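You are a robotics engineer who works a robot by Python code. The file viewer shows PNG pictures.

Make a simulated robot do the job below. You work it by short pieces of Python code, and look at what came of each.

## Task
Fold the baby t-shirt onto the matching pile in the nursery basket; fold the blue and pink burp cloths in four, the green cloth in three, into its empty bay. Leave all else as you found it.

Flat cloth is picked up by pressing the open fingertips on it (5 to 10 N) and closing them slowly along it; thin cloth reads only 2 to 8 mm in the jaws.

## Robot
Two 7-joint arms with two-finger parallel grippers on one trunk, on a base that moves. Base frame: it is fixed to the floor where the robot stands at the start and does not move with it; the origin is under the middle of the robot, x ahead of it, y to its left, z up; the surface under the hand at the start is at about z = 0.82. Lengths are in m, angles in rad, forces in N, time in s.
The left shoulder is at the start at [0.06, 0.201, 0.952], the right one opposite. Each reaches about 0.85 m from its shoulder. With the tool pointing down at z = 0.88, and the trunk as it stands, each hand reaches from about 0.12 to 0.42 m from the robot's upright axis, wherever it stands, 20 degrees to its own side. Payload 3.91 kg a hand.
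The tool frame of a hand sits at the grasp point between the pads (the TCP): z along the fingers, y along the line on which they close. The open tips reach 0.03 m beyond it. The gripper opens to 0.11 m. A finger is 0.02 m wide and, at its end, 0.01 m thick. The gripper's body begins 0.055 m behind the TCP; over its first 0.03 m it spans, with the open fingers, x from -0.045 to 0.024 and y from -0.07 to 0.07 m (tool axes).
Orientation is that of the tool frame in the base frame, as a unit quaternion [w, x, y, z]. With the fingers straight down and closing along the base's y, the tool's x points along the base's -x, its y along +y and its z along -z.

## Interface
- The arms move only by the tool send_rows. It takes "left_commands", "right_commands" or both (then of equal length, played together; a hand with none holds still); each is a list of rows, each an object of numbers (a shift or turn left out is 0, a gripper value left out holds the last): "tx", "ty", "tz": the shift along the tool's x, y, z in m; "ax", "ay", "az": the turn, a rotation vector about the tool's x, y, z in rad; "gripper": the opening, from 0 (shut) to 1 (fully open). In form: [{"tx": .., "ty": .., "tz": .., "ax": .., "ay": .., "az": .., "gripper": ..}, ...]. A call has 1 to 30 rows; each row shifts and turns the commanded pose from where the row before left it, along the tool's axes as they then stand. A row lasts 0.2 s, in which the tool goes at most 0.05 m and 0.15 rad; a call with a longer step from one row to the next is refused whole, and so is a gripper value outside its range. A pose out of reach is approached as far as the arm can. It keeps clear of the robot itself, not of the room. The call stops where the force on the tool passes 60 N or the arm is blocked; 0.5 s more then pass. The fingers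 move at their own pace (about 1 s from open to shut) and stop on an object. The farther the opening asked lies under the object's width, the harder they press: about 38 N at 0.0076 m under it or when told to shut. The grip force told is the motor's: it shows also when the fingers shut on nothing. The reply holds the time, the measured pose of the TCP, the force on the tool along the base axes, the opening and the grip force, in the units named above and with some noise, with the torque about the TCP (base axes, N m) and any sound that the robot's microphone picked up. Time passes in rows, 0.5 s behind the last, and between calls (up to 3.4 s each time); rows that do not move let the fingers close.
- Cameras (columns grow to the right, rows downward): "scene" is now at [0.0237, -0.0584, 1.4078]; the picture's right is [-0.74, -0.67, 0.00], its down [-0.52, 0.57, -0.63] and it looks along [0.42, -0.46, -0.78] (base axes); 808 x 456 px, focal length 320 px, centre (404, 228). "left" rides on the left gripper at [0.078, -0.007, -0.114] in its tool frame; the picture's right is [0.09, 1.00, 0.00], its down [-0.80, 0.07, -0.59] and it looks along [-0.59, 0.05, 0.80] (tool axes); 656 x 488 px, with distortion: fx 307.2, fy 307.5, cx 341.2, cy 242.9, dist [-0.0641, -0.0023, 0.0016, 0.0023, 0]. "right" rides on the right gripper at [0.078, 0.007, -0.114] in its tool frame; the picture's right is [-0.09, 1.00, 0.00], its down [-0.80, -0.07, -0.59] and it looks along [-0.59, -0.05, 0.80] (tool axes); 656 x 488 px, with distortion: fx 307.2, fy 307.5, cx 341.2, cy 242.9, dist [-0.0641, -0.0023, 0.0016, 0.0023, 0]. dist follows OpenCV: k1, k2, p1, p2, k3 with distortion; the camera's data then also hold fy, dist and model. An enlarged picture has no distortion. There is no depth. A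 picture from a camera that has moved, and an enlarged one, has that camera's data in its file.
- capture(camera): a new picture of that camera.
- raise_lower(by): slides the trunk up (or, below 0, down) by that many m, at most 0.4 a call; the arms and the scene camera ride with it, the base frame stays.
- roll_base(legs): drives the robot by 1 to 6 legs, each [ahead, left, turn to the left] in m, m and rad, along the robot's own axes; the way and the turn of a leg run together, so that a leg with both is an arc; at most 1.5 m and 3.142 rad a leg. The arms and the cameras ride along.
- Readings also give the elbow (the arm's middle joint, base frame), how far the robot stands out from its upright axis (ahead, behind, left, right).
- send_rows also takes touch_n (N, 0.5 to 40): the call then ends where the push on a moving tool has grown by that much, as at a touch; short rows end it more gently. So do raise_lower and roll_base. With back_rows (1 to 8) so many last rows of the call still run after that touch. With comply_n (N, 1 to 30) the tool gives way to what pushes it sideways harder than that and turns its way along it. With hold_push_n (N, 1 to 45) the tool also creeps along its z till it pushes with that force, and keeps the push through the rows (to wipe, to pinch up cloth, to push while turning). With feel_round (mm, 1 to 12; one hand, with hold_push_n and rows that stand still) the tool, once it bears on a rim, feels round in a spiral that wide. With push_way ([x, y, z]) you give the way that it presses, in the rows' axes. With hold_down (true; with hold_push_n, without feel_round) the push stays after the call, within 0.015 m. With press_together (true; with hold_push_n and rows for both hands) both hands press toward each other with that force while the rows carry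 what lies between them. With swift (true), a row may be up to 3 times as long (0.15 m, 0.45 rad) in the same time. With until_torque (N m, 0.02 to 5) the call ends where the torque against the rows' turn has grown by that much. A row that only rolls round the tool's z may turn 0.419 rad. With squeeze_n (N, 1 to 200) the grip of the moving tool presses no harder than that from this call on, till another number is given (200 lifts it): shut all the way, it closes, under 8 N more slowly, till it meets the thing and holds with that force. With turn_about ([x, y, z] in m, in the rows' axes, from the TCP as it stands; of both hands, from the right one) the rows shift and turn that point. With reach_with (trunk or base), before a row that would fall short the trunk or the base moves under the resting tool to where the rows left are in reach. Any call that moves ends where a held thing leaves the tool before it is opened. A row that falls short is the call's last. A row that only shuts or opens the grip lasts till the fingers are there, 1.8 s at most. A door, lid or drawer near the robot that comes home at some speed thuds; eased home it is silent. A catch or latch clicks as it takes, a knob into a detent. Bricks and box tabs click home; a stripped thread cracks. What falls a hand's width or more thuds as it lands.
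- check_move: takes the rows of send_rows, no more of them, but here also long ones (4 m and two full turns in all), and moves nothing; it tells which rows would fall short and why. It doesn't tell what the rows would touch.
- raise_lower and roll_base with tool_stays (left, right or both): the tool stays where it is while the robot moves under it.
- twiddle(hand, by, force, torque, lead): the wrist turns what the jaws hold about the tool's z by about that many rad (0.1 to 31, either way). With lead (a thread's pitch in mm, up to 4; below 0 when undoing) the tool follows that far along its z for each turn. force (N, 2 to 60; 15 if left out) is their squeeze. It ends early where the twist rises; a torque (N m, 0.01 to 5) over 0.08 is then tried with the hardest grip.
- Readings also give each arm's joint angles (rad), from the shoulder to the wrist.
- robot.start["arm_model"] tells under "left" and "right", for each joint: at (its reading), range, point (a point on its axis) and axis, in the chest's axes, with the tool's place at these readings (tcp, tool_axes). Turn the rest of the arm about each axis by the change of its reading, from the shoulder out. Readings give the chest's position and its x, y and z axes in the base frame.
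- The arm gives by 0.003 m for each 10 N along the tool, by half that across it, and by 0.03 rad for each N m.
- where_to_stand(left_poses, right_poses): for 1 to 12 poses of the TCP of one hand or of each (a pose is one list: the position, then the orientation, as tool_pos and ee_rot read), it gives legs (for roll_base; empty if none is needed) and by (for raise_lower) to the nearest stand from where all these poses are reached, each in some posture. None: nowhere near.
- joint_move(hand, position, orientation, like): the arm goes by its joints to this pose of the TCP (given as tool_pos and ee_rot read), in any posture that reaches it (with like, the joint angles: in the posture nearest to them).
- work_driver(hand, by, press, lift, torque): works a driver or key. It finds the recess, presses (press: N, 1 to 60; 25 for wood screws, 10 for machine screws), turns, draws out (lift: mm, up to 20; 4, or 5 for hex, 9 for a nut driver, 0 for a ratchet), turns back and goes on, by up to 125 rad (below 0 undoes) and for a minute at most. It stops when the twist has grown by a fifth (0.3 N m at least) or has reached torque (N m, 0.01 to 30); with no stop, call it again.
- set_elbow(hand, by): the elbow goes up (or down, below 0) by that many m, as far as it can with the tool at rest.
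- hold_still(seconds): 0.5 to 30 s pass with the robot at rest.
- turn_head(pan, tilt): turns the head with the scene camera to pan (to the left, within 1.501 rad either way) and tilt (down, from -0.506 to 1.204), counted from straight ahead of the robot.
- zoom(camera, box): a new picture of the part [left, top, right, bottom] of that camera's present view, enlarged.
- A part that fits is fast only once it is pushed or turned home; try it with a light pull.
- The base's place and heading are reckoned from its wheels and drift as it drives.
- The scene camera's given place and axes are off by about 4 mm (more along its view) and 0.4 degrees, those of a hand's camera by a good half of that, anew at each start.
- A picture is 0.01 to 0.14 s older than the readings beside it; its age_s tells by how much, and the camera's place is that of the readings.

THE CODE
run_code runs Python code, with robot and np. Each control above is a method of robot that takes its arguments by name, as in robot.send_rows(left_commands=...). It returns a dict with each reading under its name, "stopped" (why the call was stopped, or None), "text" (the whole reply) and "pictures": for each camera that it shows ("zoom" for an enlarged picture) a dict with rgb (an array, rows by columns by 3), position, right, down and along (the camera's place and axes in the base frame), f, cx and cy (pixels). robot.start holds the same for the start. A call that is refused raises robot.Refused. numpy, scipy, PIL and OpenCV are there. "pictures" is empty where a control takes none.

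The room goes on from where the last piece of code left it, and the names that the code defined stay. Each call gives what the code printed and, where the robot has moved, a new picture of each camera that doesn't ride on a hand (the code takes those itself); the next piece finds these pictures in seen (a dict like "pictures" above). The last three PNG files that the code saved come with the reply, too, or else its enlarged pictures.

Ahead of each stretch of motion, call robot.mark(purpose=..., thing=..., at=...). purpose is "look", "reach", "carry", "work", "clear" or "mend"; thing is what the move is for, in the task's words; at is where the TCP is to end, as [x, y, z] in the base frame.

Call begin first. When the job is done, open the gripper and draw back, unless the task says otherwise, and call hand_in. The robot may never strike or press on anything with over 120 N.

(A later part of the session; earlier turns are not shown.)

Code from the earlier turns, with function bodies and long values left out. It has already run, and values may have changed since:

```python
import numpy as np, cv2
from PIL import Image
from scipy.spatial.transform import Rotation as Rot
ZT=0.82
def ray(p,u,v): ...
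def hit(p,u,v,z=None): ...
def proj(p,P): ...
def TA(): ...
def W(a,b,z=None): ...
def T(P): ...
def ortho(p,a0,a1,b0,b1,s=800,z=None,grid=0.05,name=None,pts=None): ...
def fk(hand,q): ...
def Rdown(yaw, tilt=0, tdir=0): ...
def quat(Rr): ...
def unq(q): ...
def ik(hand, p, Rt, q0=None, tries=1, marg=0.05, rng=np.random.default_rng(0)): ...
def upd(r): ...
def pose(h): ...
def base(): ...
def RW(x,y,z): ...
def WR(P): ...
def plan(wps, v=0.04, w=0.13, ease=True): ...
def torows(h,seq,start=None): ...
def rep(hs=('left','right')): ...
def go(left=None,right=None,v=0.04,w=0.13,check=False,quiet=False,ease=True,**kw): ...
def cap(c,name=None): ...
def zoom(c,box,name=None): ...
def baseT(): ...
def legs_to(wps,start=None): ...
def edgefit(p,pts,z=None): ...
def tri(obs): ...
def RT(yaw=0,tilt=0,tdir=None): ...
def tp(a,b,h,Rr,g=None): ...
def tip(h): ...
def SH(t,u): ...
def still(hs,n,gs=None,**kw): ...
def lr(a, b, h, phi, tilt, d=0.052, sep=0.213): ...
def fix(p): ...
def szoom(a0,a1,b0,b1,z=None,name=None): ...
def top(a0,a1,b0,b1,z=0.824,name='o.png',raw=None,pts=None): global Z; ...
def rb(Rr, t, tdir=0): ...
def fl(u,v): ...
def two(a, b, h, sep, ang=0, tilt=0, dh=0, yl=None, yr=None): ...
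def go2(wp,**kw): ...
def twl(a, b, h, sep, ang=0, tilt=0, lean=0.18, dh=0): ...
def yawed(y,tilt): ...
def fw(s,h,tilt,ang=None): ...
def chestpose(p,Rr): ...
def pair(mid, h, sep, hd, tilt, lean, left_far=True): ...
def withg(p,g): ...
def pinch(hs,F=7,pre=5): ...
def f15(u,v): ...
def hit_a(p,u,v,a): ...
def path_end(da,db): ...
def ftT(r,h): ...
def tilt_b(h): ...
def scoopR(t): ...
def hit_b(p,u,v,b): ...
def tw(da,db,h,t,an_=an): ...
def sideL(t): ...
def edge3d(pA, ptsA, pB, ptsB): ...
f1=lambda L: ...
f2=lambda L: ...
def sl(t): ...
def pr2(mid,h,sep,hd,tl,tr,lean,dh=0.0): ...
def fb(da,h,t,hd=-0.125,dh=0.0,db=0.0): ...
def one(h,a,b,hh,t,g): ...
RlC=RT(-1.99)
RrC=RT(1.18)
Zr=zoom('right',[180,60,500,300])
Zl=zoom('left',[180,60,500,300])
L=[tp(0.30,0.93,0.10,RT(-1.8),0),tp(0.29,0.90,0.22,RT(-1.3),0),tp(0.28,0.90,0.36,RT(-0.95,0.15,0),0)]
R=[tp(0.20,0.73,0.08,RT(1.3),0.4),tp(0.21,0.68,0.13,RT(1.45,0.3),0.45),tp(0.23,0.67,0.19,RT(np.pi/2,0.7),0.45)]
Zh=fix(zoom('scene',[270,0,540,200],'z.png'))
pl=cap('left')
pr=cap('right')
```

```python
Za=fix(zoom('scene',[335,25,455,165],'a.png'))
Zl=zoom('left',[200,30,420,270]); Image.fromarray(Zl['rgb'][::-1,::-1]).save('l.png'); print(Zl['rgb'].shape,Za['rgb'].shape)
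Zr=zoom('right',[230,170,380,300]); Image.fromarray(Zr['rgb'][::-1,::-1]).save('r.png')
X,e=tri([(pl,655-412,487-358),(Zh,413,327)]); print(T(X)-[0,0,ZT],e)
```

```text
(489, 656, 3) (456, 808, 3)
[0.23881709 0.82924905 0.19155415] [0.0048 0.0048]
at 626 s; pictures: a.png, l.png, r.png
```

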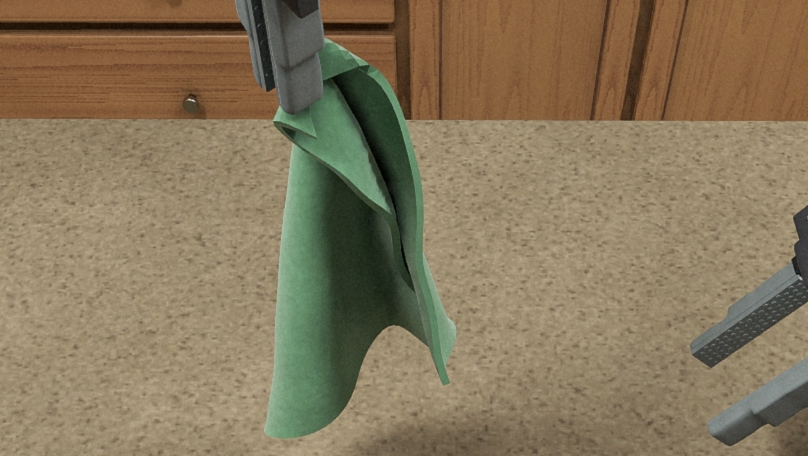

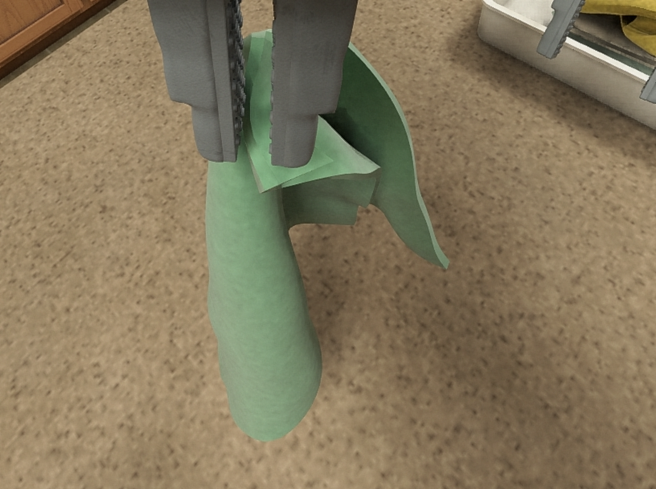

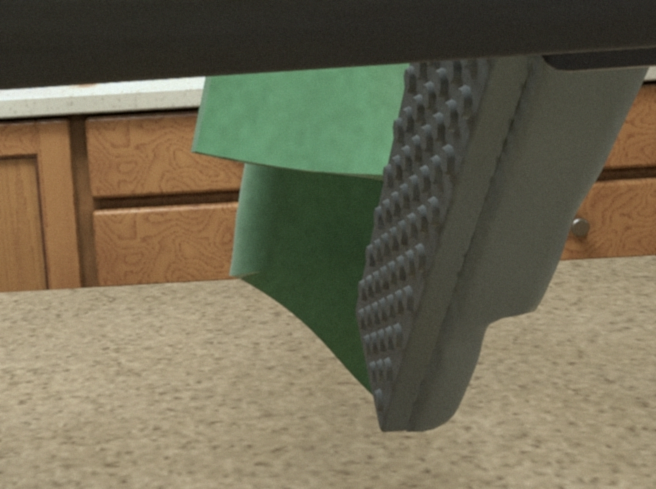

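```python
X,e=tri([(Zl,655-447,488-267),(Za,446,384),(Zr,655-193,488-150)]); C0=T(X)-[0,0,ZT]; print(C0,e,Zr['rgb'].shape)
def e3(pA,ptsA,pB,ptsB):
    ptsB=np.array(ptsB,float); dense=np.vstack([np.linspace(ptsB[i],ptsB[i+1],40) for i in range(len(ptsB)-1)]); out=[]
    for u,v in ptsA:
        c=[tri([(pA,u,v),(pB,q[0],q[1])]) for q in dense]
        k=np.argmin([np.linalg.norm(np.cross(x[0]-np.array(pA['position']),ray(pA,u,v)/np.linalg.norm(ray(pA,u,v)))) for x in c]); out.append((T(c[k][0])-[0,0,ZT]).round(3))
    return out
print('near edge',e3(Zr,[(655-205,488-78)],Za,[(446,384),(436,350),(424,300),(418,240)]))
print('near edge',e3(Za,[(436,350),(424,300),(418,240),(412,170),(398,110)],Zl,[(655-u,488-v) for u,v in [(447,267),(434,235),(418,190),(412,140),(395,95),(352,45)]]))
print('side edge',e3(Zr,[(655-280,488-168),(655-383,488-178)],Zl,[(655-u,488-v) for u,v in [(445,269),(415,250),(385,215),(370,203)]]))
print('side edge',e3(Zr,[(655-280,488-168),(655-383,488-178)],Za,[(446,384),(449,360),(456,340),(456,322)]))
```

```text
[0.24161132 0.82960922 0.19198659] [0.0025 0.0027 0.0014] (489, 656, 3)
near edge [array([0.245, 0.831, 0.212])]
near edge [array([0.25 , 0.833, 0.214]), array([0.256, 0.839, 0.248]), array([0.262, 0.842, 0.284]), array([0.271, 0.844, 0.32 ]), array([0.285, 0.85 , 0.343])]
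side edge [array([0.264, 0.83 , 0.185]), array([0.292, 0.822, 0.182])]
side edge [array([0.264, 0.825, 0.186]), array([0.291, 0.818, 0.183])]
at 626 s; pictures: none, as the robot has not moved
```

```python
def TV(v):
    A,B=TA(); return np.r_[v[0]*A+v[1]*B,v[2]]
def frameR(zd,up):
    z=TV(zd); z/=np.linalg.norm(z); x=-TV(up); x-=z*(x@z); x/=np.linalg.norm(x); return Rot.from_matrix(np.c_[x,np.cross(z,x),z])
th=1.05; Rz=Rot.from_rotvec([0,0,th]); tl=tip('left'); Rl0=pose('left')[1]
ntl=np.array([0.30,0.91,0.355]); Cn=ntl+Rz.apply(C0-tl)
sd=Rz.apply([0.96,-0.17,-0.19]); nd=Rz.apply([0.24,0.16,0.96])
RrG=frameR(sd,nd); G=Cn+0.027*sd+0.016*nd; print(Cn,G)
pre=G-0.075*sd
L=[tp(*ntl,Rz*Rl0,0)]; R=[tp(*pre,RrG,0.45)]
def hangG(a,b,h,sep,hd,tl_,tr_,dh=0.0): return pr2((a,b),h,sep,hd,tl_,tr_,0.0,dh)
fin=hangG(0.30,0.83,0.34,0.2,0.3,0.0,0.2)
go(L+L+[fin[0]],R+[tp(*G,RrG,0.45),fin[1]],check=True)
robot.mark(purpose='reach',thing='green burp cloth',at=list(tp(*G,RrG)[0]))
go2(list(zip(L,R)),v=0.03,w=0.11)
Za=szoom(0.25,0.42,0.72,0.98,1.07,'a.png')
pl=cap('left'); pr=cap('right')
Image.fromarray(np.hstack([pl['rgb'][::-1,::-1],pr['rgb'][::-1,::-1]])).save('h.png')
```

```text
[0.34209267 0.84163674 0.18814855] [0.35866125 0.86644119 0.19837855]
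check 23 every row is in reach
check 11 every row is in reach
left T [0.2973 0.9056 1.2056] F [-0.3  0.6  0.2] w 0.003 gf 14.3 elb [0.27 0.24 1.32] q [-0.24  0.71  0.67  0.91 -0.84  1.9   0.8 ]
right T [0.2936 0.7877 1.0387] F [-1.1 -0.7 -0.1] w 0.0501 gf 0.2 elb [ 0.24 -0.47  1.14] q [ 0.88  1.06  1.25  2.05  0.22 -0.14 -1.8 ]
 err left [ 0.7 -0.2  0.9] 0.003 rows 11
 err right [-0.4  0.6  0.3] 0.002 rows 11
["left joints allow a turn about the tool's z of: [3.84, -2.269]", "right joints allow a turn about the tool's z of: [6.283, -2.967]"]
at 632 s; pictures: scene, a.png, h.png
```

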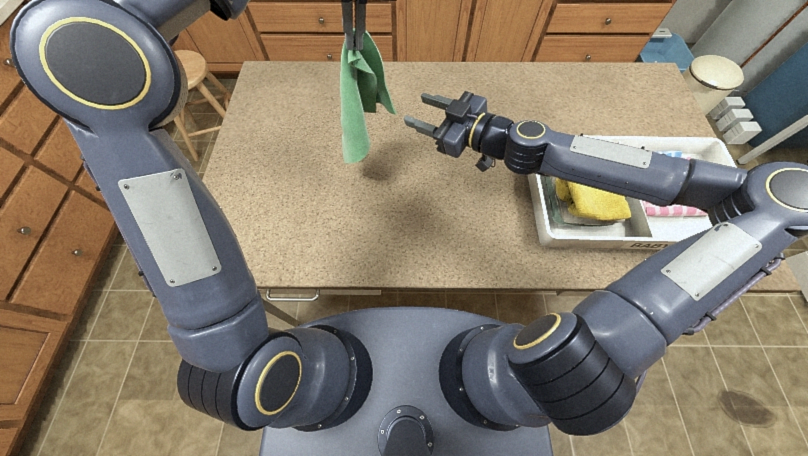

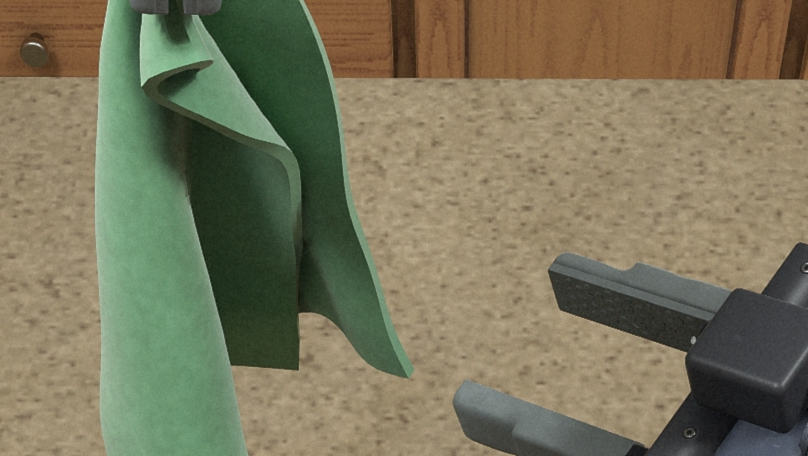

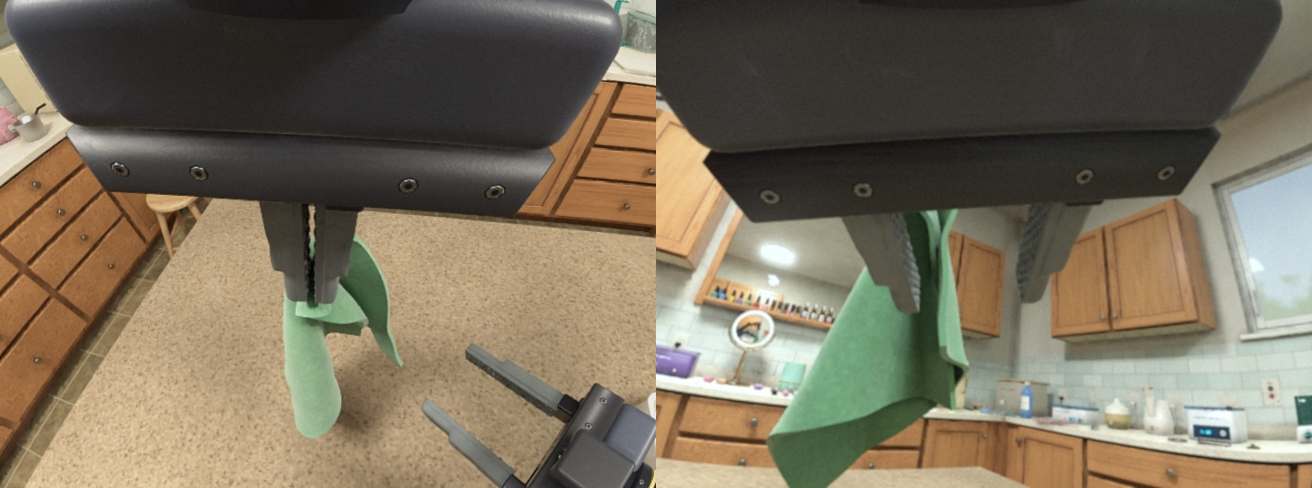

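```python
X,e=tri([(Za,411,377),(pl,655-402,487-366),(pr,655-288,487-348)]); C1=T(X)-[0,0,ZT]; print(C1,e,Cn)
if np.linalg.norm(C1-Cn)<0.03:
    G=C1+0.028*sd+0.016*nd
    robot.mark(purpose='reach',thing='green burp cloth',at=list(tp(*G,RrG)[0]))
    go(right=[tp(*(G-0.04*sd),RrG,0.42),tp(*G,RrG,0.40)],v=0.022,quiet=True)
    Zr0=zoom('right',[190,60,490,290])
    still(['right'],4,gs=[0.25,0.1,0,0])
rep()
Zr=zoom('right',[190,60,490,290]); Zl=zoom('left',[190,60,490,290])
Image.fromarray(np.hstack([Zl['rgb'][::-1,::-1],Zr0['rgb'][::-1,::-1],Zr['rgb'][::-1,::-1]])).save('h.png')
Za=fix(zoom('scene',[290,0,480,170],'a.png'))
```

```text
[0.32767632 0.84803207 0.18470636] [0.0011 0.0013 0.0012] [0.34209267 0.84163674 0.18814855]
left T [0.2975 0.9059 1.2055] F [-0.3  0.6  0.3] w 0.003 gf 14.1 elb [0.27 0.24 1.32] q [-0.24  0.71  0.67  0.91 -0.84  1.9   0.8 ]
right T [0.3261 0.8514 1.0204] F [-1.  -0.6  0. ] w 0.0034 gf 13.4 elb [ 0.31 -0.42  1.12] q [ 0.65  1.18  1.16  1.92  0.18 -0.25 -1.79]
at 641 s; pictures: scene, h.png, a.png
```

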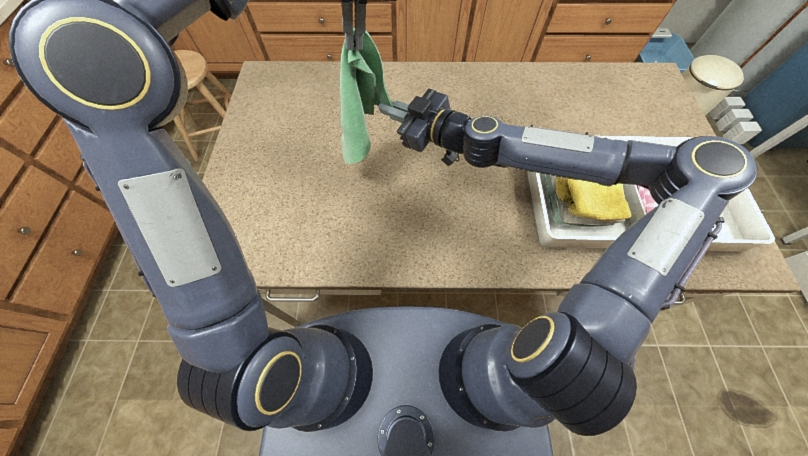

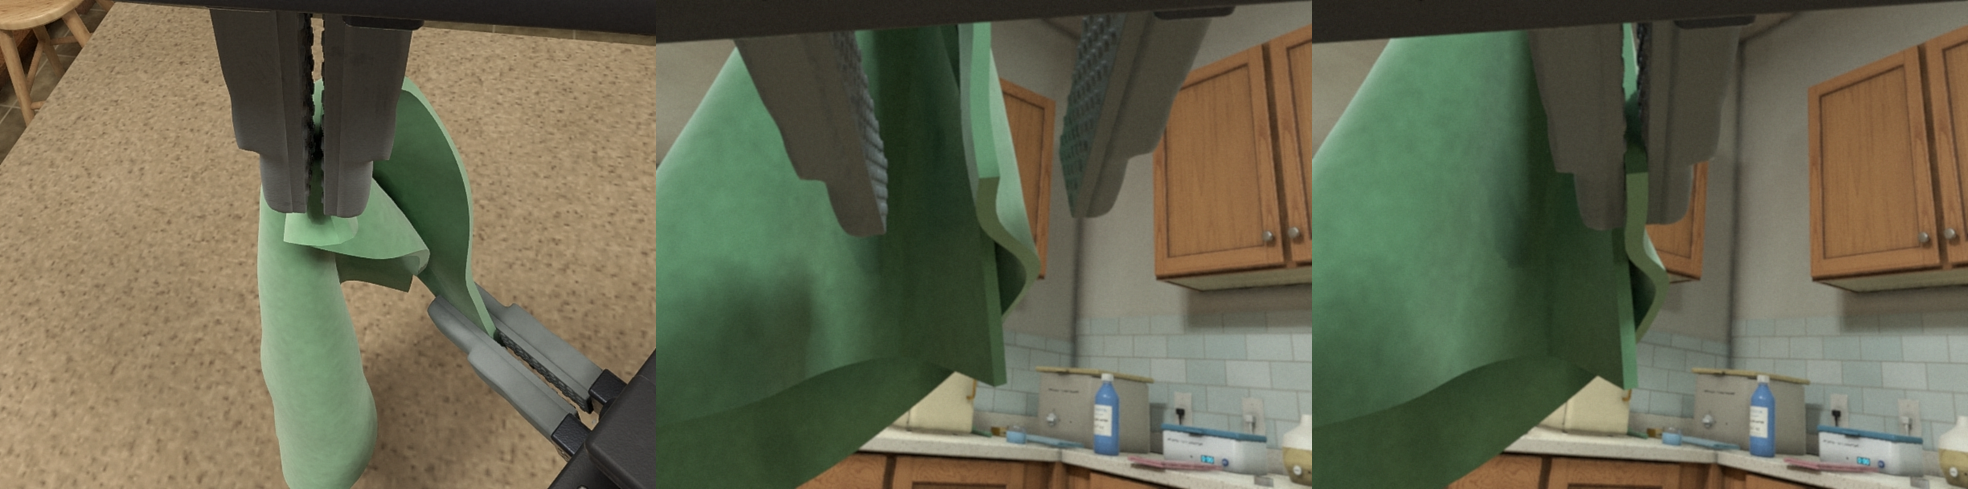

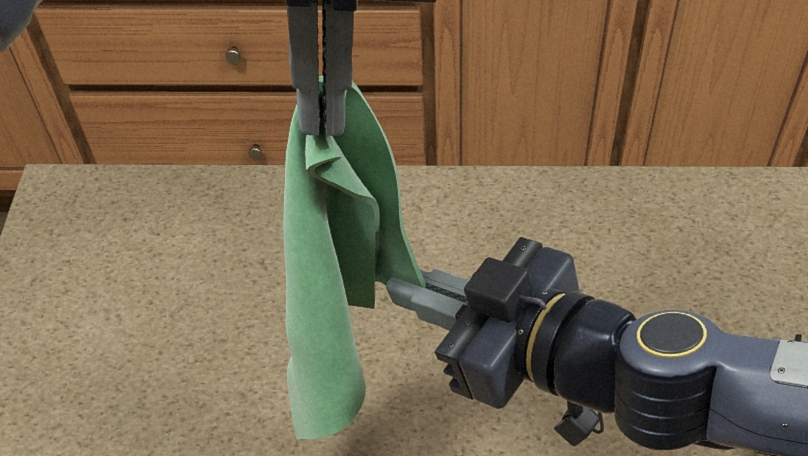

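```python
fin=hangG(0.30,0.83,0.345,0.175,0.75,0.0,0.1)
pL,RLc=pose('left'); pR,RRc=pose('right')
from scipy.spatial.transform import Slerp
def mid(Ra,Rb,f): return Slerp([0,1],Rot.concatenate([Ra,Rb]))(f)
tl,tr=tip('left'),tip('right')
fl=T(fin[0][0]+fin[0][1].apply([0,0,0.03]))-[0,0,ZT]; fr=T(fin[1][0]+fin[1][1].apply([0,0,0.03]))-[0,0,ZT]; print(fl,fr)
m=(tp(*((tl+fl)/2),mid(RLc,fin[0][1],0.5)),tp(*((tr+fr)/2+[0.012,-0.012,-0.015]),mid(RRc,fin[1][1],0.5)))
robot.mark(purpose='carry',thing='green burp cloth',at=list(fin[1][0]))
go2([m,fin],v=0.025,w=0.11)
Za=fix(zoom('scene',[290,0,530,180],'a.png'))
pl=cap('left'); pr=cap('right')
Image.fromarray(np.hstack([pl['rgb'][::-1,::-1],pr['rgb'][::-1,::-1]])).save('h.png')
```

```text
[0.24035661 0.89402278 0.345     ] [0.35964339 0.76597722 0.345     ]
check 17 every row is in reach
left T [0.2403 0.8936 1.1954] F [-0.2  1.3  0.6] w 0.0029 gf 14.2 elb [0.25 0.28 1.32] q [-0.06  0.63  0.91  1.15 -0.71  1.83  0.07]
right T [0.3569 0.7644 1.1953] F [ 0.  -0.2  0. ] w 0.0034 gf 13.2 elb [ 0.3 -0.2  1.3] q [-0.34  0.85  0.33  0.56 -0.54  1.81 -1.94]
 err left [0.4 0.2 0.4] 0.005 rows 17
 err right [-0.  -0.7  0.4] 0.007 rows 17
["left joints allow a turn about the tool's z of: [3.142, -3.142]", "right joints allow a turn about the tool's z of: [5.061, -1.047]"]
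at 647 s; pictures: scene, a.png, h.png
```

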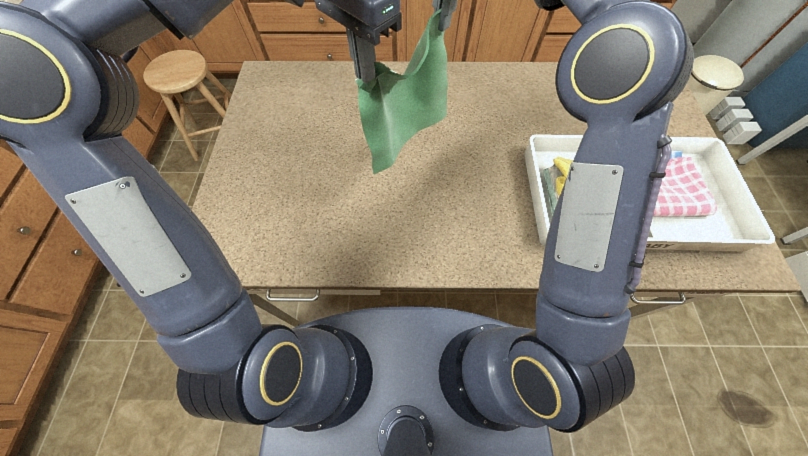

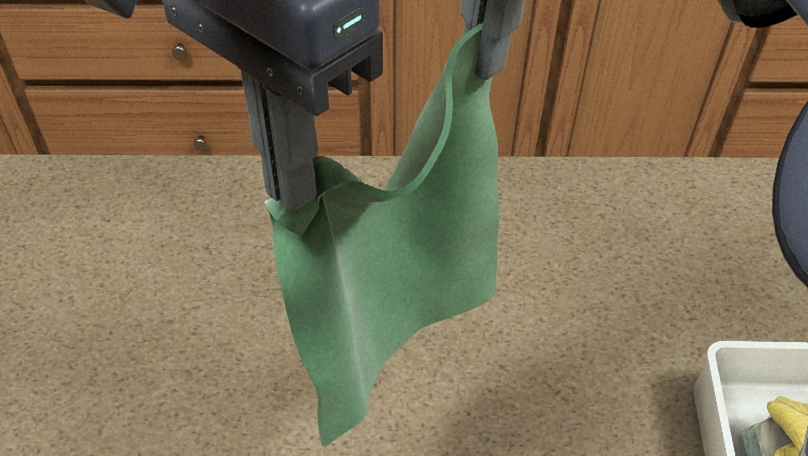

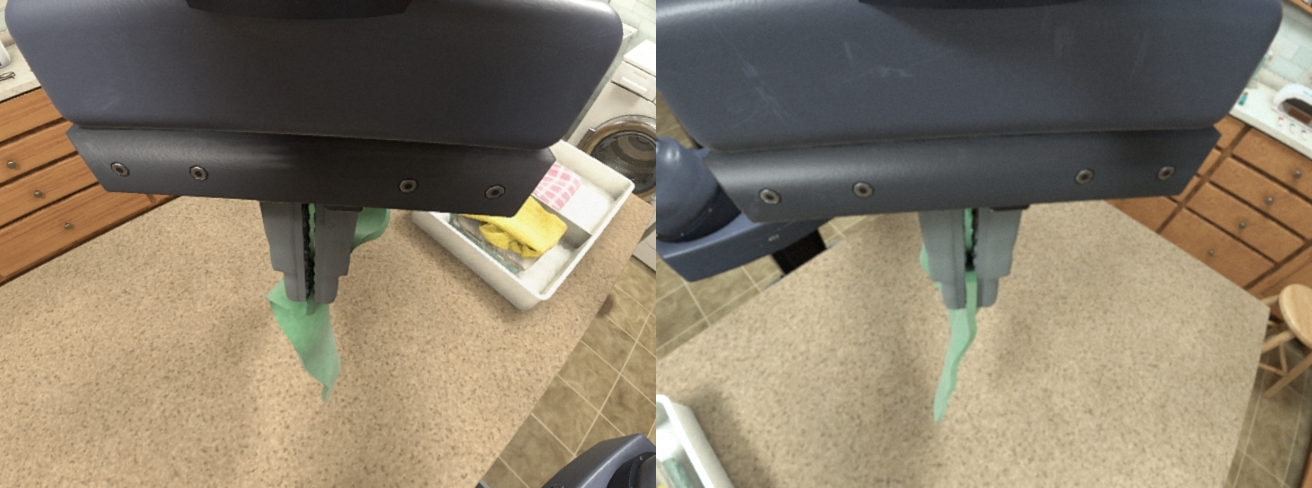

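```python
Za=fix(zoom('scene',[335,45,425,125],'a.png'))
Zl=zoom('left',[270,70,420,230]); Image.fromarray(Zl['rgb'][::-1,::-1]).save('l.png')
X1,e1=tri([(pl,655-326,487-402),(fix(cap('scene')),375,173)]); X2,e2=tri([(pr,655-282,487-423),(fix(cap('scene')),447,116)])
print(T(X1)-[0,0,ZT],e1,T(X2)-[0,0,ZT],e2,np.linalg.norm(X1-X2),tip('left'),tip('right'))
```

```text
[0.21435935 0.8989115  0.13624504] [0.0016 0.0016] [0.37587702 0.72808193 0.12740481] [0.0005 0.0005] 0.2352633647009479 [0.24021036 0.89354463 0.34540012] [0.35915308 0.76629572 0.34544518]
at 647 s; pictures: a.png, l.png
```

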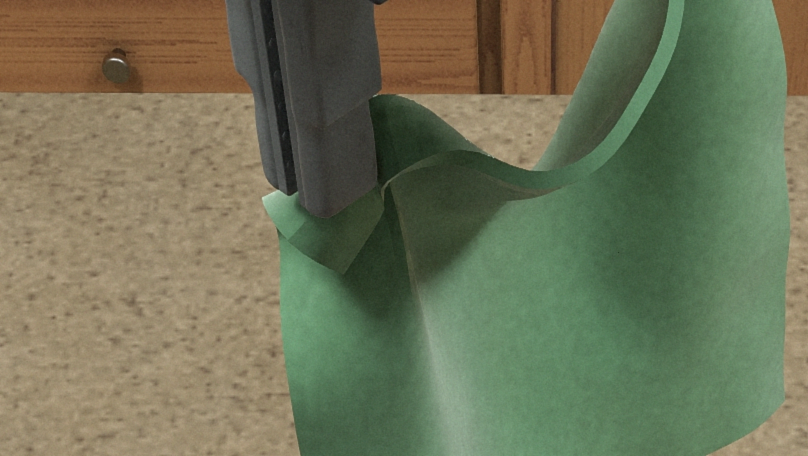

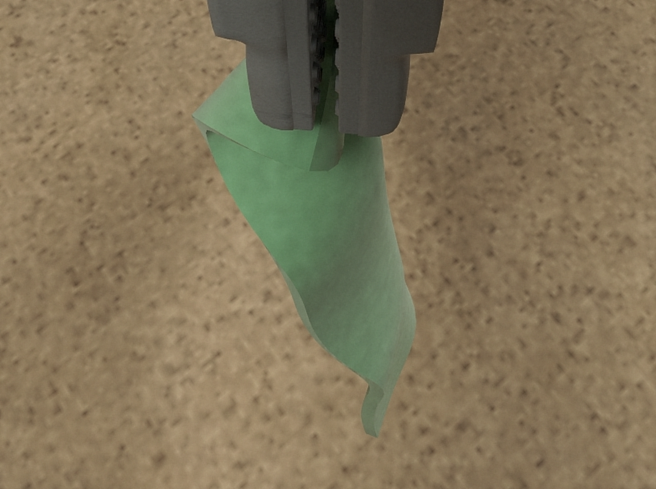

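```python
RrH=rb(RT(np.pi/2+0.35),0.15,0.35)
robot.mark(purpose='mend',thing='green burp cloth',at=list(W(0.27,1.0,ZT+0.2)))
L=[tp(0.262,0.915,0.29,RT(-1.1,0.2),0),tp(0.275,0.895,0.215,RT(-1.22,0.6),0)]
R=[tp(0.335,0.782,0.355,rb(RT(np.pi/2+0.55),0.12,0.55),0),tp(0.315,0.79,0.365,RrH,0)]
go2(list(zip(L,R)),v=0.03,quiet=True)
still(['left'],2,gs=[0.15,0.3])
go(left=[tp(0.255,0.96,0.22,RT(-1.22,1.1),0.45)],v=0.03)
robot.hold_still(seconds=0.5)
Za=fix(zoom('scene',[320,10,520,190],'a.png'))
pl=cap('left'); pr=cap('right')
Image.fromarray(np.hstack([pl['rgb'][::-1,::-1],pr['rgb'][::-1,::-1]])).save('h.png'); rep()
```

```text
check 7 every row is in reach
left T [0.2459 0.9853 1.0539] F [-1.6  4.8  3.5] w 0.0478 gf 0.2 elb [0.14 0.51 1.15] q [ 1.25  0.96  1.56  1.97 -0.52  0.66 -0.88]
 err left [-0.2 -0.1  0.3] 0.003 rows 5
["left joints allow a turn about the tool's z of: [2.618, -5.061]"]
left T [0.2459 0.9853 1.0539] F [-1.6  4.8  3.5] w 0.0478 gf 0.2 elb [0.14 0.51 1.15] q [ 1.25  0.96  1.56  1.97 -0.52  0.66 -0.88]
right T [0.3112 0.7883 1.2146] F [-0.1  0.  -0.2] w 0.0034 gf 12.7 elb [ 0.25 -0.22  1.34] q [-0.4   0.67  0.28  0.85 -0.49  1.68 -1.41]
at 655 s; pictures: scene, a.png, h.png
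```

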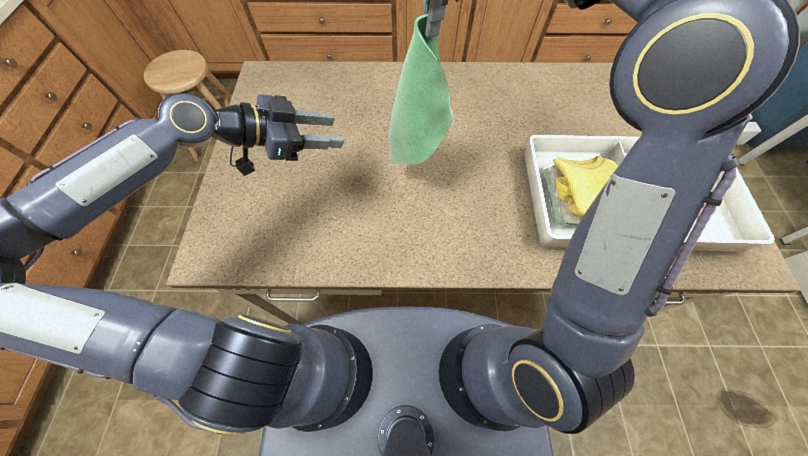

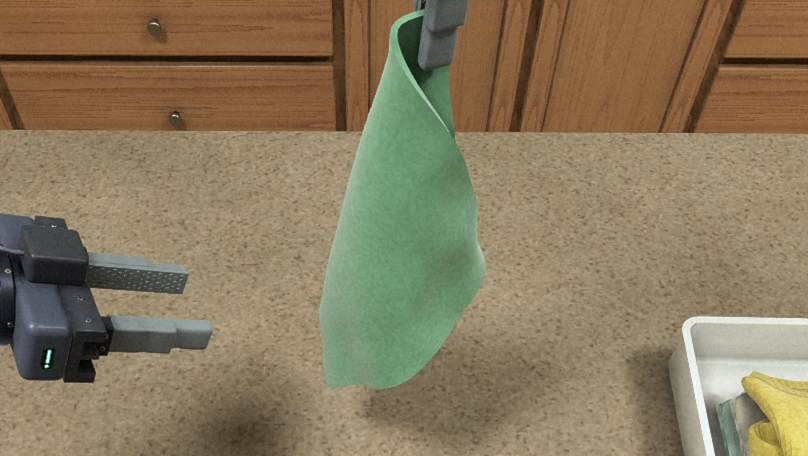

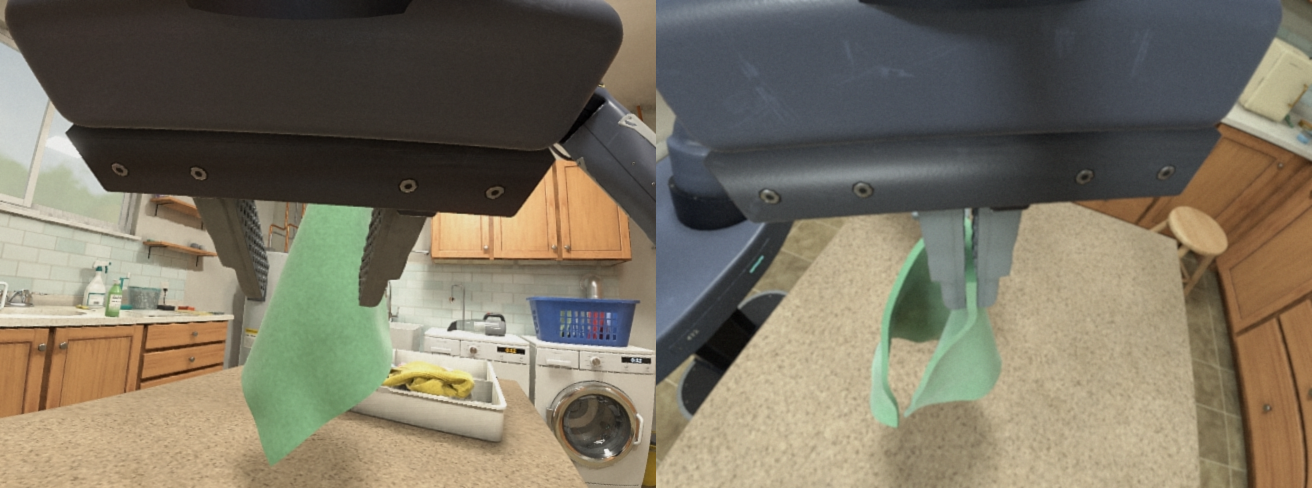

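```python
Zr=zoom('right',[300,40,480,260]); Image.fromarray(Zr['rgb'][::-1,::-1]).save('r.png')
X,e=tri([(pr,655-239,487-427),(Za,485,268)]); print(T(X)-[0,0,ZT],e, tip('right'))
print(proj(Za,X[None]))
X,e=tri([(pl,655-272,487-464),(Za,366,385)]); print('bottom',T(X)-[0,0,ZT],e)
```

```text
[0.29106566 0.73484149 0.21062737] [0.0036 0.0036] [0.31540367 0.7899323  0.36493534]
[[489.48332392 268.96531018]]
bottom [0.32937735 0.83085364 0.04244325] [0.0115 0.0115]
at 659 s; pictures: r.png
```

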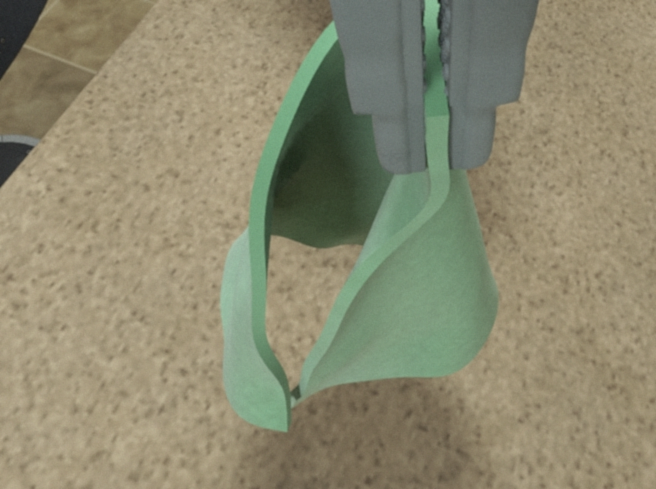

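```python
RrH=RT(1.35,-0.75)
robot.mark(purpose='mend',thing='green burp cloth',at=list(tp(0.28,0.72,0.355,RrH)[0]))
R=[tp(0.28,0.72,0.355,RrH,0)]
r=go(right=R,check=True,v=0.025,w=0.1)
if 'every row' in r['text']: go(right=R,v=0.025,w=0.1)
robot.hold_still(seconds=0.5)
Za=fix(zoom('scene',[360,10,560,190],'a.png'))
pl=cap('left'); pr=cap('right')
Image.fromarray(np.hstack([pl['rgb'][::-1,::-1],pr['rgb'][::-1,::-1]])).save('h.png')
```

```text
check 11 every row is in reach
right T [0.2839 0.7399 1.1975] F [-0.4  0.6  0. ] w 0.0034 gf 12.6 elb [ 0.24 -0.06  1.3 ] q [-0.88  1.02 -0.88  0.72 -0.34  2.01 -1.3 ]
 err right [ 0.4 -0.4  0.5] 0.004 rows 11
["right joints allow a turn about the tool's z of: [4.538, -1.745]"]
at 666 s; pictures: scene, a.png, h.png
```

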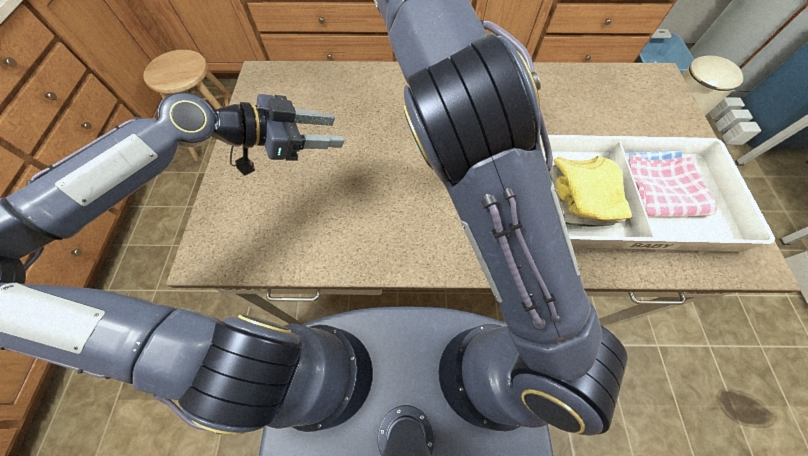

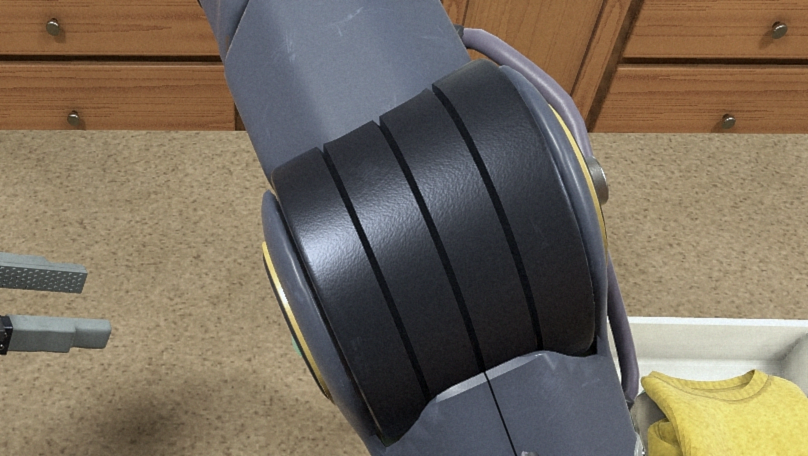

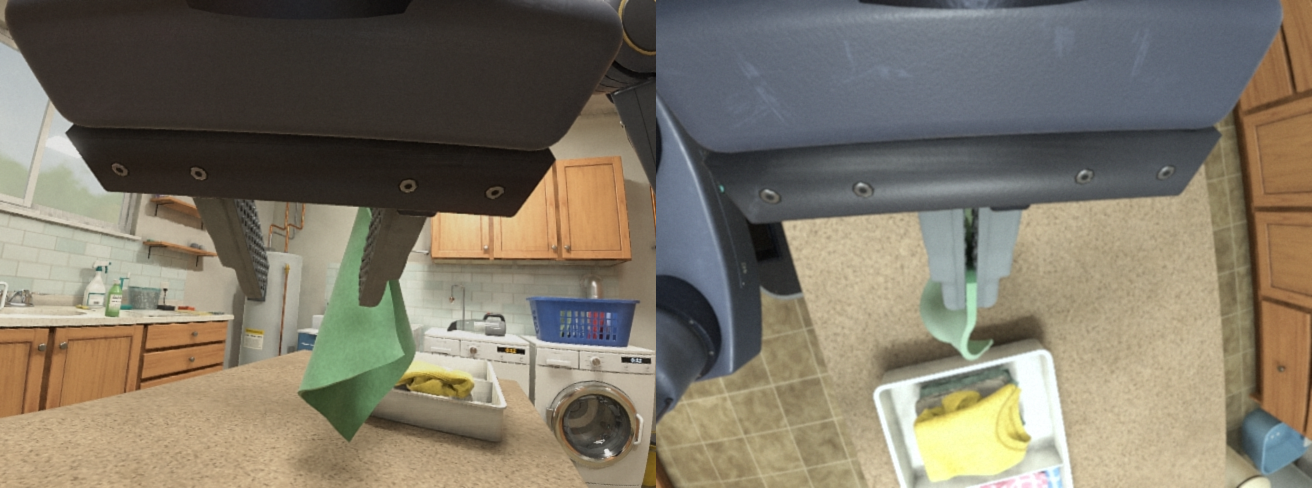

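```python
Z0=zoom('left',[200,30,400,230]); Image.fromarray(Z0['rgb'][::-1,::-1]).save('l0.png')
robot.mark(purpose='reach',thing='green burp cloth',at=list(W(0.2,0.91,ZT+0.19)))
go(left=[tp(0.195,0.89,0.195,RT(-1.3,1.15),0.45)],v=0.03)
pl=cap('left'); Image.fromarray(pl['rgb'][::-1,::-1]).save('l1.png')
Zr=zoom('right',[290,110,440,260]); Image.fromarray(Zr['rgb'][::-1,::-1]).save('r.png')
```

```text
left T [0.187  0.9167 1.0272] F [-2.   4.6  3.6] w 0.0478 gf 0.0 elb [0.16 0.5  1.15] q [ 1.17  0.96  1.47  2.19 -0.57  0.41 -0.83]
 err left [ 0.2 -0.7 -0.1] 0.004 rows 5
["left joints allow a turn about the tool's z of: [2.793, -5.236]"]
at 671 s; pictures: scene, l0.png, l1.png, r.png
```

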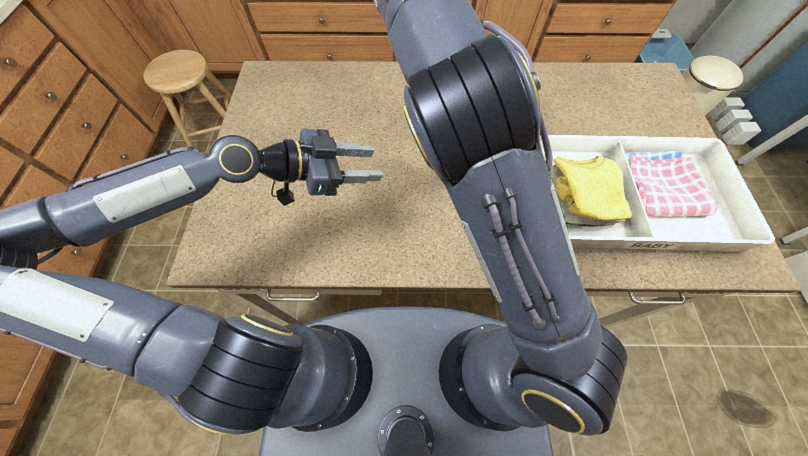

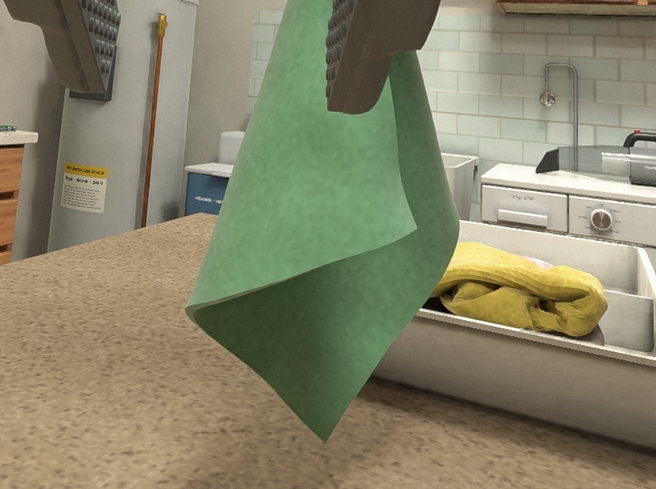

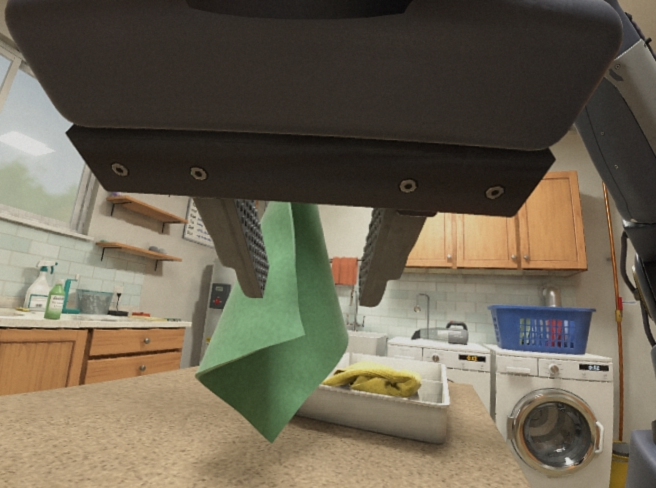

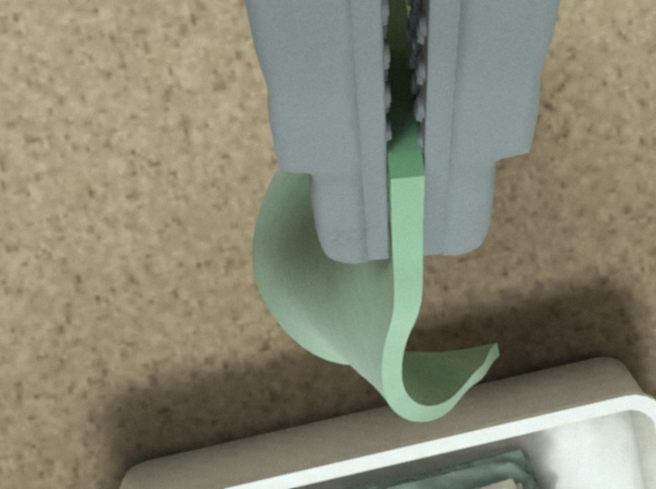

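```python
Z1=zoom('left',[310,60,490,300]); Image.fromarray(Z1['rgb'][::-1,::-1]).save('l1.png')
X,e=tri([(Z0,655-416,488-229),(pl,655-304,487-335)]); C2=T(X)-[0,0,ZT]; print(C2,e)
g0=lambda L:[(655-u,488-v) for u,v in L]; g1=lambda L:[(655-u,487-v) for u,v in L]
print('top edge',e3(Z0,g0([(402,190),(397,140),(392,80)]),pl,g1([(304,335),(298,305),(297,270),(294,235),(291,203)])))
print('side edge',e3(Z0,g0([(380,247),(330,265),(260,287)]),pl,g1([(304,335),(278,344),(240,360),(198,374)])))
X,e=tri([(Z0,655-187,488-309),(pl,655-196,487-376)]); print('bend',T(X)-[0,0,ZT],e)
X,e=tri([(Z0,655-325,488-441),(pl,655-272,487-443)]); print('bottom',T(X)-[0,0,ZT],e)
print(tip('right'))
```

```text
[0.23455871 0.78403717 0.15994907] [0.0006 0.0006]
top edge [array([0.241, 0.78 , 0.175]), array([0.243, 0.787, 0.197]), array([0.246, 0.791, 0.223])]
side edge [array([0.247, 0.796, 0.153]), array([0.268, 0.798, 0.143]), array([0.3  , 0.795, 0.128])]
bend [0.33742837 0.78799281 0.11004027] [0.0001 0.0001]
bottom [0.28794871 0.70506351 0.03234147] [0.0003 0.0003]
[0.2796141  0.71996163 0.35550647]
at 671 s; pictures: l1.png
```

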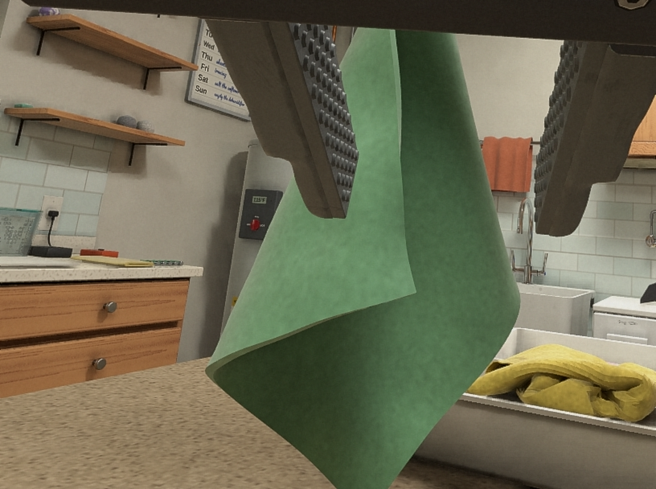

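```python
import io, contextlib
tr=tip('right'); Rr0=pose('right')[1]
sd0=np.array([0.85,0.30,-0.40]); nd0=np.array([0.30,0.10,0.95])
def chk(L,R):
    with contextlib.redirect_stdout(io.StringIO()): r=go(L,R,check=True,v=0.05,w=0.14)
    return r['text']
res=[]
for th in (-0.5,-0.8,-1.1):
  for ntr in ([0.22,0.70,0.345],[0.18,0.74,0.345],[0.24,0.64,0.345]):
    for mis in (0.25,0.5):
        Rz=Rot.from_rotvec([0,0,th]); ntr=np.array(ntr); Cn=ntr+Rz.apply(C2-tr); sd=Rz.apply(sd0); nd=Rz.apply(nd0)
        zd=Rot.from_rotvec(nd/np.linalg.norm(nd)*-mis).apply(sd); Rg=frameR(zd,nd); G=Cn+0.026*sd+0.016*nd
        t=chk([tp(*(G-0.07*zd),Rg,0.45),tp(*G,Rg,0.45)],[tp(*ntr,Rz*Rr0,0)]*2)
        print(th,ntr,mis,G.round(3),t[:130])
```

```text
-0.5 [0.22  0.7   0.345] 0.25 [0.239 0.773 0.154] right hand would fall short: row 3, 4, 5, 6, 7 (row 3: joint 6 at its end (1 is at the shoulder); short by 0.006 m and 0.035 rad; 
-0.5 [0.22  0.7   0.345] 0.5 [0.239 0.773 0.154] right hand would fall short: row 3, 4, 5, 6 (row 3: joint 6 at its end (1 is at the shoulder); short by 0.012 m and 0.087 rad; no 
-0.5 [0.18  0.74  0.345] 0.25 [0.199 0.813 0.154] right hand would fall short: row 3, 4, 5, 6, 7 (row 3: joint 6 at its end (1 is at the shoulder); short by 0.012 m and 0.052 rad; 
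-0.5 [0.18  0.74  0.345] 0.5 [0.199 0.813 0.154] left hand would fall short: row 6 (row 6: joint 4 at its end (1 is at the shoulder); short by 0.003 m and 0.052 rad; another postu
-0.5 [0.24  0.64  0.345] 0.25 [0.259 0.713 0.154] right hand would fall short: row 6, 7 (row 6: joint 6 at its end (1 is at the shoulder); short by 0.009 m and 0.087 rad; the last 
-0.5 [0.24  0.64  0.345] 0.5 [0.259 0.713 0.154] right hand would fall short: row 5, 6 (row 5: joint 6 at its end (1 is at the shoulder); short by 0.01 m and 0.087 rad; the last p
-0.8 [0.22  0.7   0.345] 0.25 [0.26  0.764 0.154] right hand would fall short: row 2, 3, 4, 5, 6, 7 (row 2: joint 6 at its end (1 is at the shoulder); short by 0.012 m and 0.122 ra
-0.8 [0.22  0.7   0.345] 0.5 [0.26  0.764 0.154] right hand would fall short: row 2, 3, 4, 5, 6, 7 (row 2: joint 6 at its end (1 is at the shoulder); short by 0.012 m and 0.122 ra
-0.8 [0.18  0.74  0.345] 0.25 [0.22  0.804 0.154] right hand would fall short: row 2, 3, 4, 5, 6, 7 (row 2: joint 6 at its end (1 is at the shoulder); short by 0.019 m and 0.122 ra
-0.8 [0.18  0.74  0.345] 0.5 [0.22  0.804 0.154] right hand would fall short: row 2, 3, 4, 5, 6, 7 (row 2: joint 6 at its end (1 is at the shoulder); short by 0.019 m and 0.122 ra
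-0.8 [0.24  0.64  0.345] 0.25 [0.28  0.704 0.154] right hand would fall short: row 2, 3, 4, 5, 6, 7 (row 2: joint 6 at its end (1 is at the shoulder); short by 0.011 m and 0.052 ra
-0.8 [0.24  0.64  0.345] 0.5 [0.28  0.704 0.154] right hand would fall short: row 2, 3, 4, 5, 6, 7 (row 2: joint 6 at its end (1 is at the shoulder); short by 0.011 m and 0.052 ra
-1.1 [0.22  0.7   0.345] 0.25 [0.277 0.75  0.154] right hand would fall short: row 2, 3, 4, 5, 6, 7, 8, 9 (row 2: joint 6 at its end (1 is at the shoulder); short by 0.012 m and 0.
-1.1 [0.22  0.7   0.345] 0.5 [0.277 0.75  0.154] right hand would fall short: row 2, 3, 4, 5, 6, 7, 8, 9 (row 2: joint 6 at its end (1 is at the shoulder); short by 0.012 m and 0.
-1.1 [0.18  0.74  0.345] 0.25 [0.237 0.79  0.154] right hand would fall short: row 2, 3, 4, 5, 6, 7, 8, 9 (row 2: joint 6 at its end (1 is at the shoulder); short by 0.017 m and 0.
-1.1 [0.18  0.74  0.345] 0.5 [0.237 0.79  0.154] right hand would fall short: row 2, 3, 4, 5, 6, 7, 8, 9 (row 2: joint 6 at its end (1 is at the shoulder); short by 0.017 m and 0.
-1.1 [0.24  0.64  0.345] 0.25 [0.297 0.69  0.154] right hand would fall short: row 2, 3, 4, 5, 6, 7, 8, 9 (row 2: joint 6 at its end (1 is at the shoulder); short by 0.017 m and 0.
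-1.1 [0.24  0.64  0.345] 0.5 [0.297 0.69  0.154] right hand would fall short: row 2, 3, 4, 5, 6, 7, 8, 9 (row 2: joint 6 at its end (1 is at the shoulder); short by 0.017 m and 0.
at 671 s; pictures: scene
```

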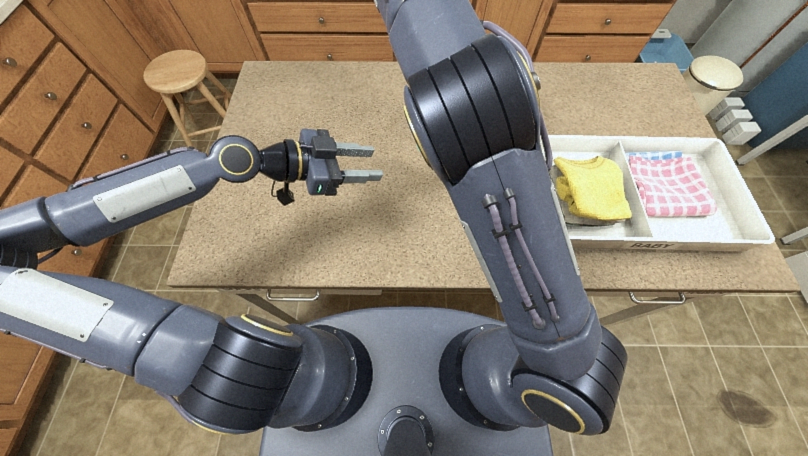

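```python
for sh in ([0,0,0],[0.03,-0.01,-0.01],[0.02,0.03,-0.01]):
  for hdg in (-0.25,-0.45,-0.65):
    for pit in (0.1,0.35):
        sh=np.array(sh,float); zd=np.array([np.cos(hdg)*np.cos(pit),np.sin(hdg)*np.cos(pit),-np.sin(pit)])
        Rg=frameR(zd,[0.25,0.05,0.96]); G=C2+sh+0.024*sd0+0.016*nd0
        t=chk([tp(*(G-0.07*zd),Rg,0.5),tp(*G,Rg,0.5)],[tp(*(tr+sh),Rr0,0)]*2)
        print(sh,hdg,pit,t[:150])
```

```text
[0. 0. 0.] -0.25 0.1 every row is in reach
[0. 0. 0.] -0.25 0.35 every row is in reach
[0. 0. 0.] -0.45 0.1 every row is in reach
[0. 0. 0.] -0.45 0.35 every row is in reach
[0. 0. 0.] -0.65 0.1 every row is in reach
[0. 0. 0.] -0.65 0.35 every row is in reach
[ 0.03 -0.01 -0.01] -0.25 0.1 every row is in reach
[ 0.03 -0.01 -0.01] -0.25 0.35 every row is in reach
[ 0.03 -0.01 -0.01] -0.45 0.1 every row is in reach
[ 0.03 -0.01 -0.01] -0.45 0.35 every row is in reach
[ 0.03 -0.01 -0.01] -0.65 0.1 every row is in reach
[ 0.03 -0.01 -0.01] -0.65 0.35 every row is in reach
[ 0.02  0.03 -0.01] -0.25 0.1 right hand would fall short: row 3, 4, 7 (row 3: joint 6 at its end (1 is at the shoulder); short by 0.006 m and 0.0 rad; the last pose is in reach wi
[ 0.02  0.03 -0.01] -0.25 0.35 right hand would fall short: row 3, 4, 7 (row 3: joint 6 at its end (1 is at the shoulder); short by 0.006 m and 0.0 rad; the last pose is in reach wi
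[ 0.02  0.03 -0.01] -0.45 0.1 right hand would fall short: row 3, 4 (row 3: joint 6 at its end (1 is at the shoulder); short by 0.007 m and 0.017 rad; the last pose is in reach wit
[ 0.02  0.03 -0.01] -0.45 0.35 right hand would fall short: row 3, 4 (row 3: joint 6 at its end (1 is at the shoulder); short by 0.007 m and 0.017 rad; the last pose is in reach wit
[ 0.02  0.03 -0.01] -0.65 0.1 right hand would fall short: row 2, 3, 4 (row 2: joint 6 at its end (1 is at the shoulder); short by 0.005 m and 0.0 rad; the last pose is in reach wi
[ 0.02  0.03 -0.01] -0.65 0.35 right hand would fall short: row 2, 3, 4 (row 2: joint 6 at its end (1 is at the shoulder); short by 0.006 m and 0.0 rad; the last pose is in reach wi
at 671 s; pictures: scene
```

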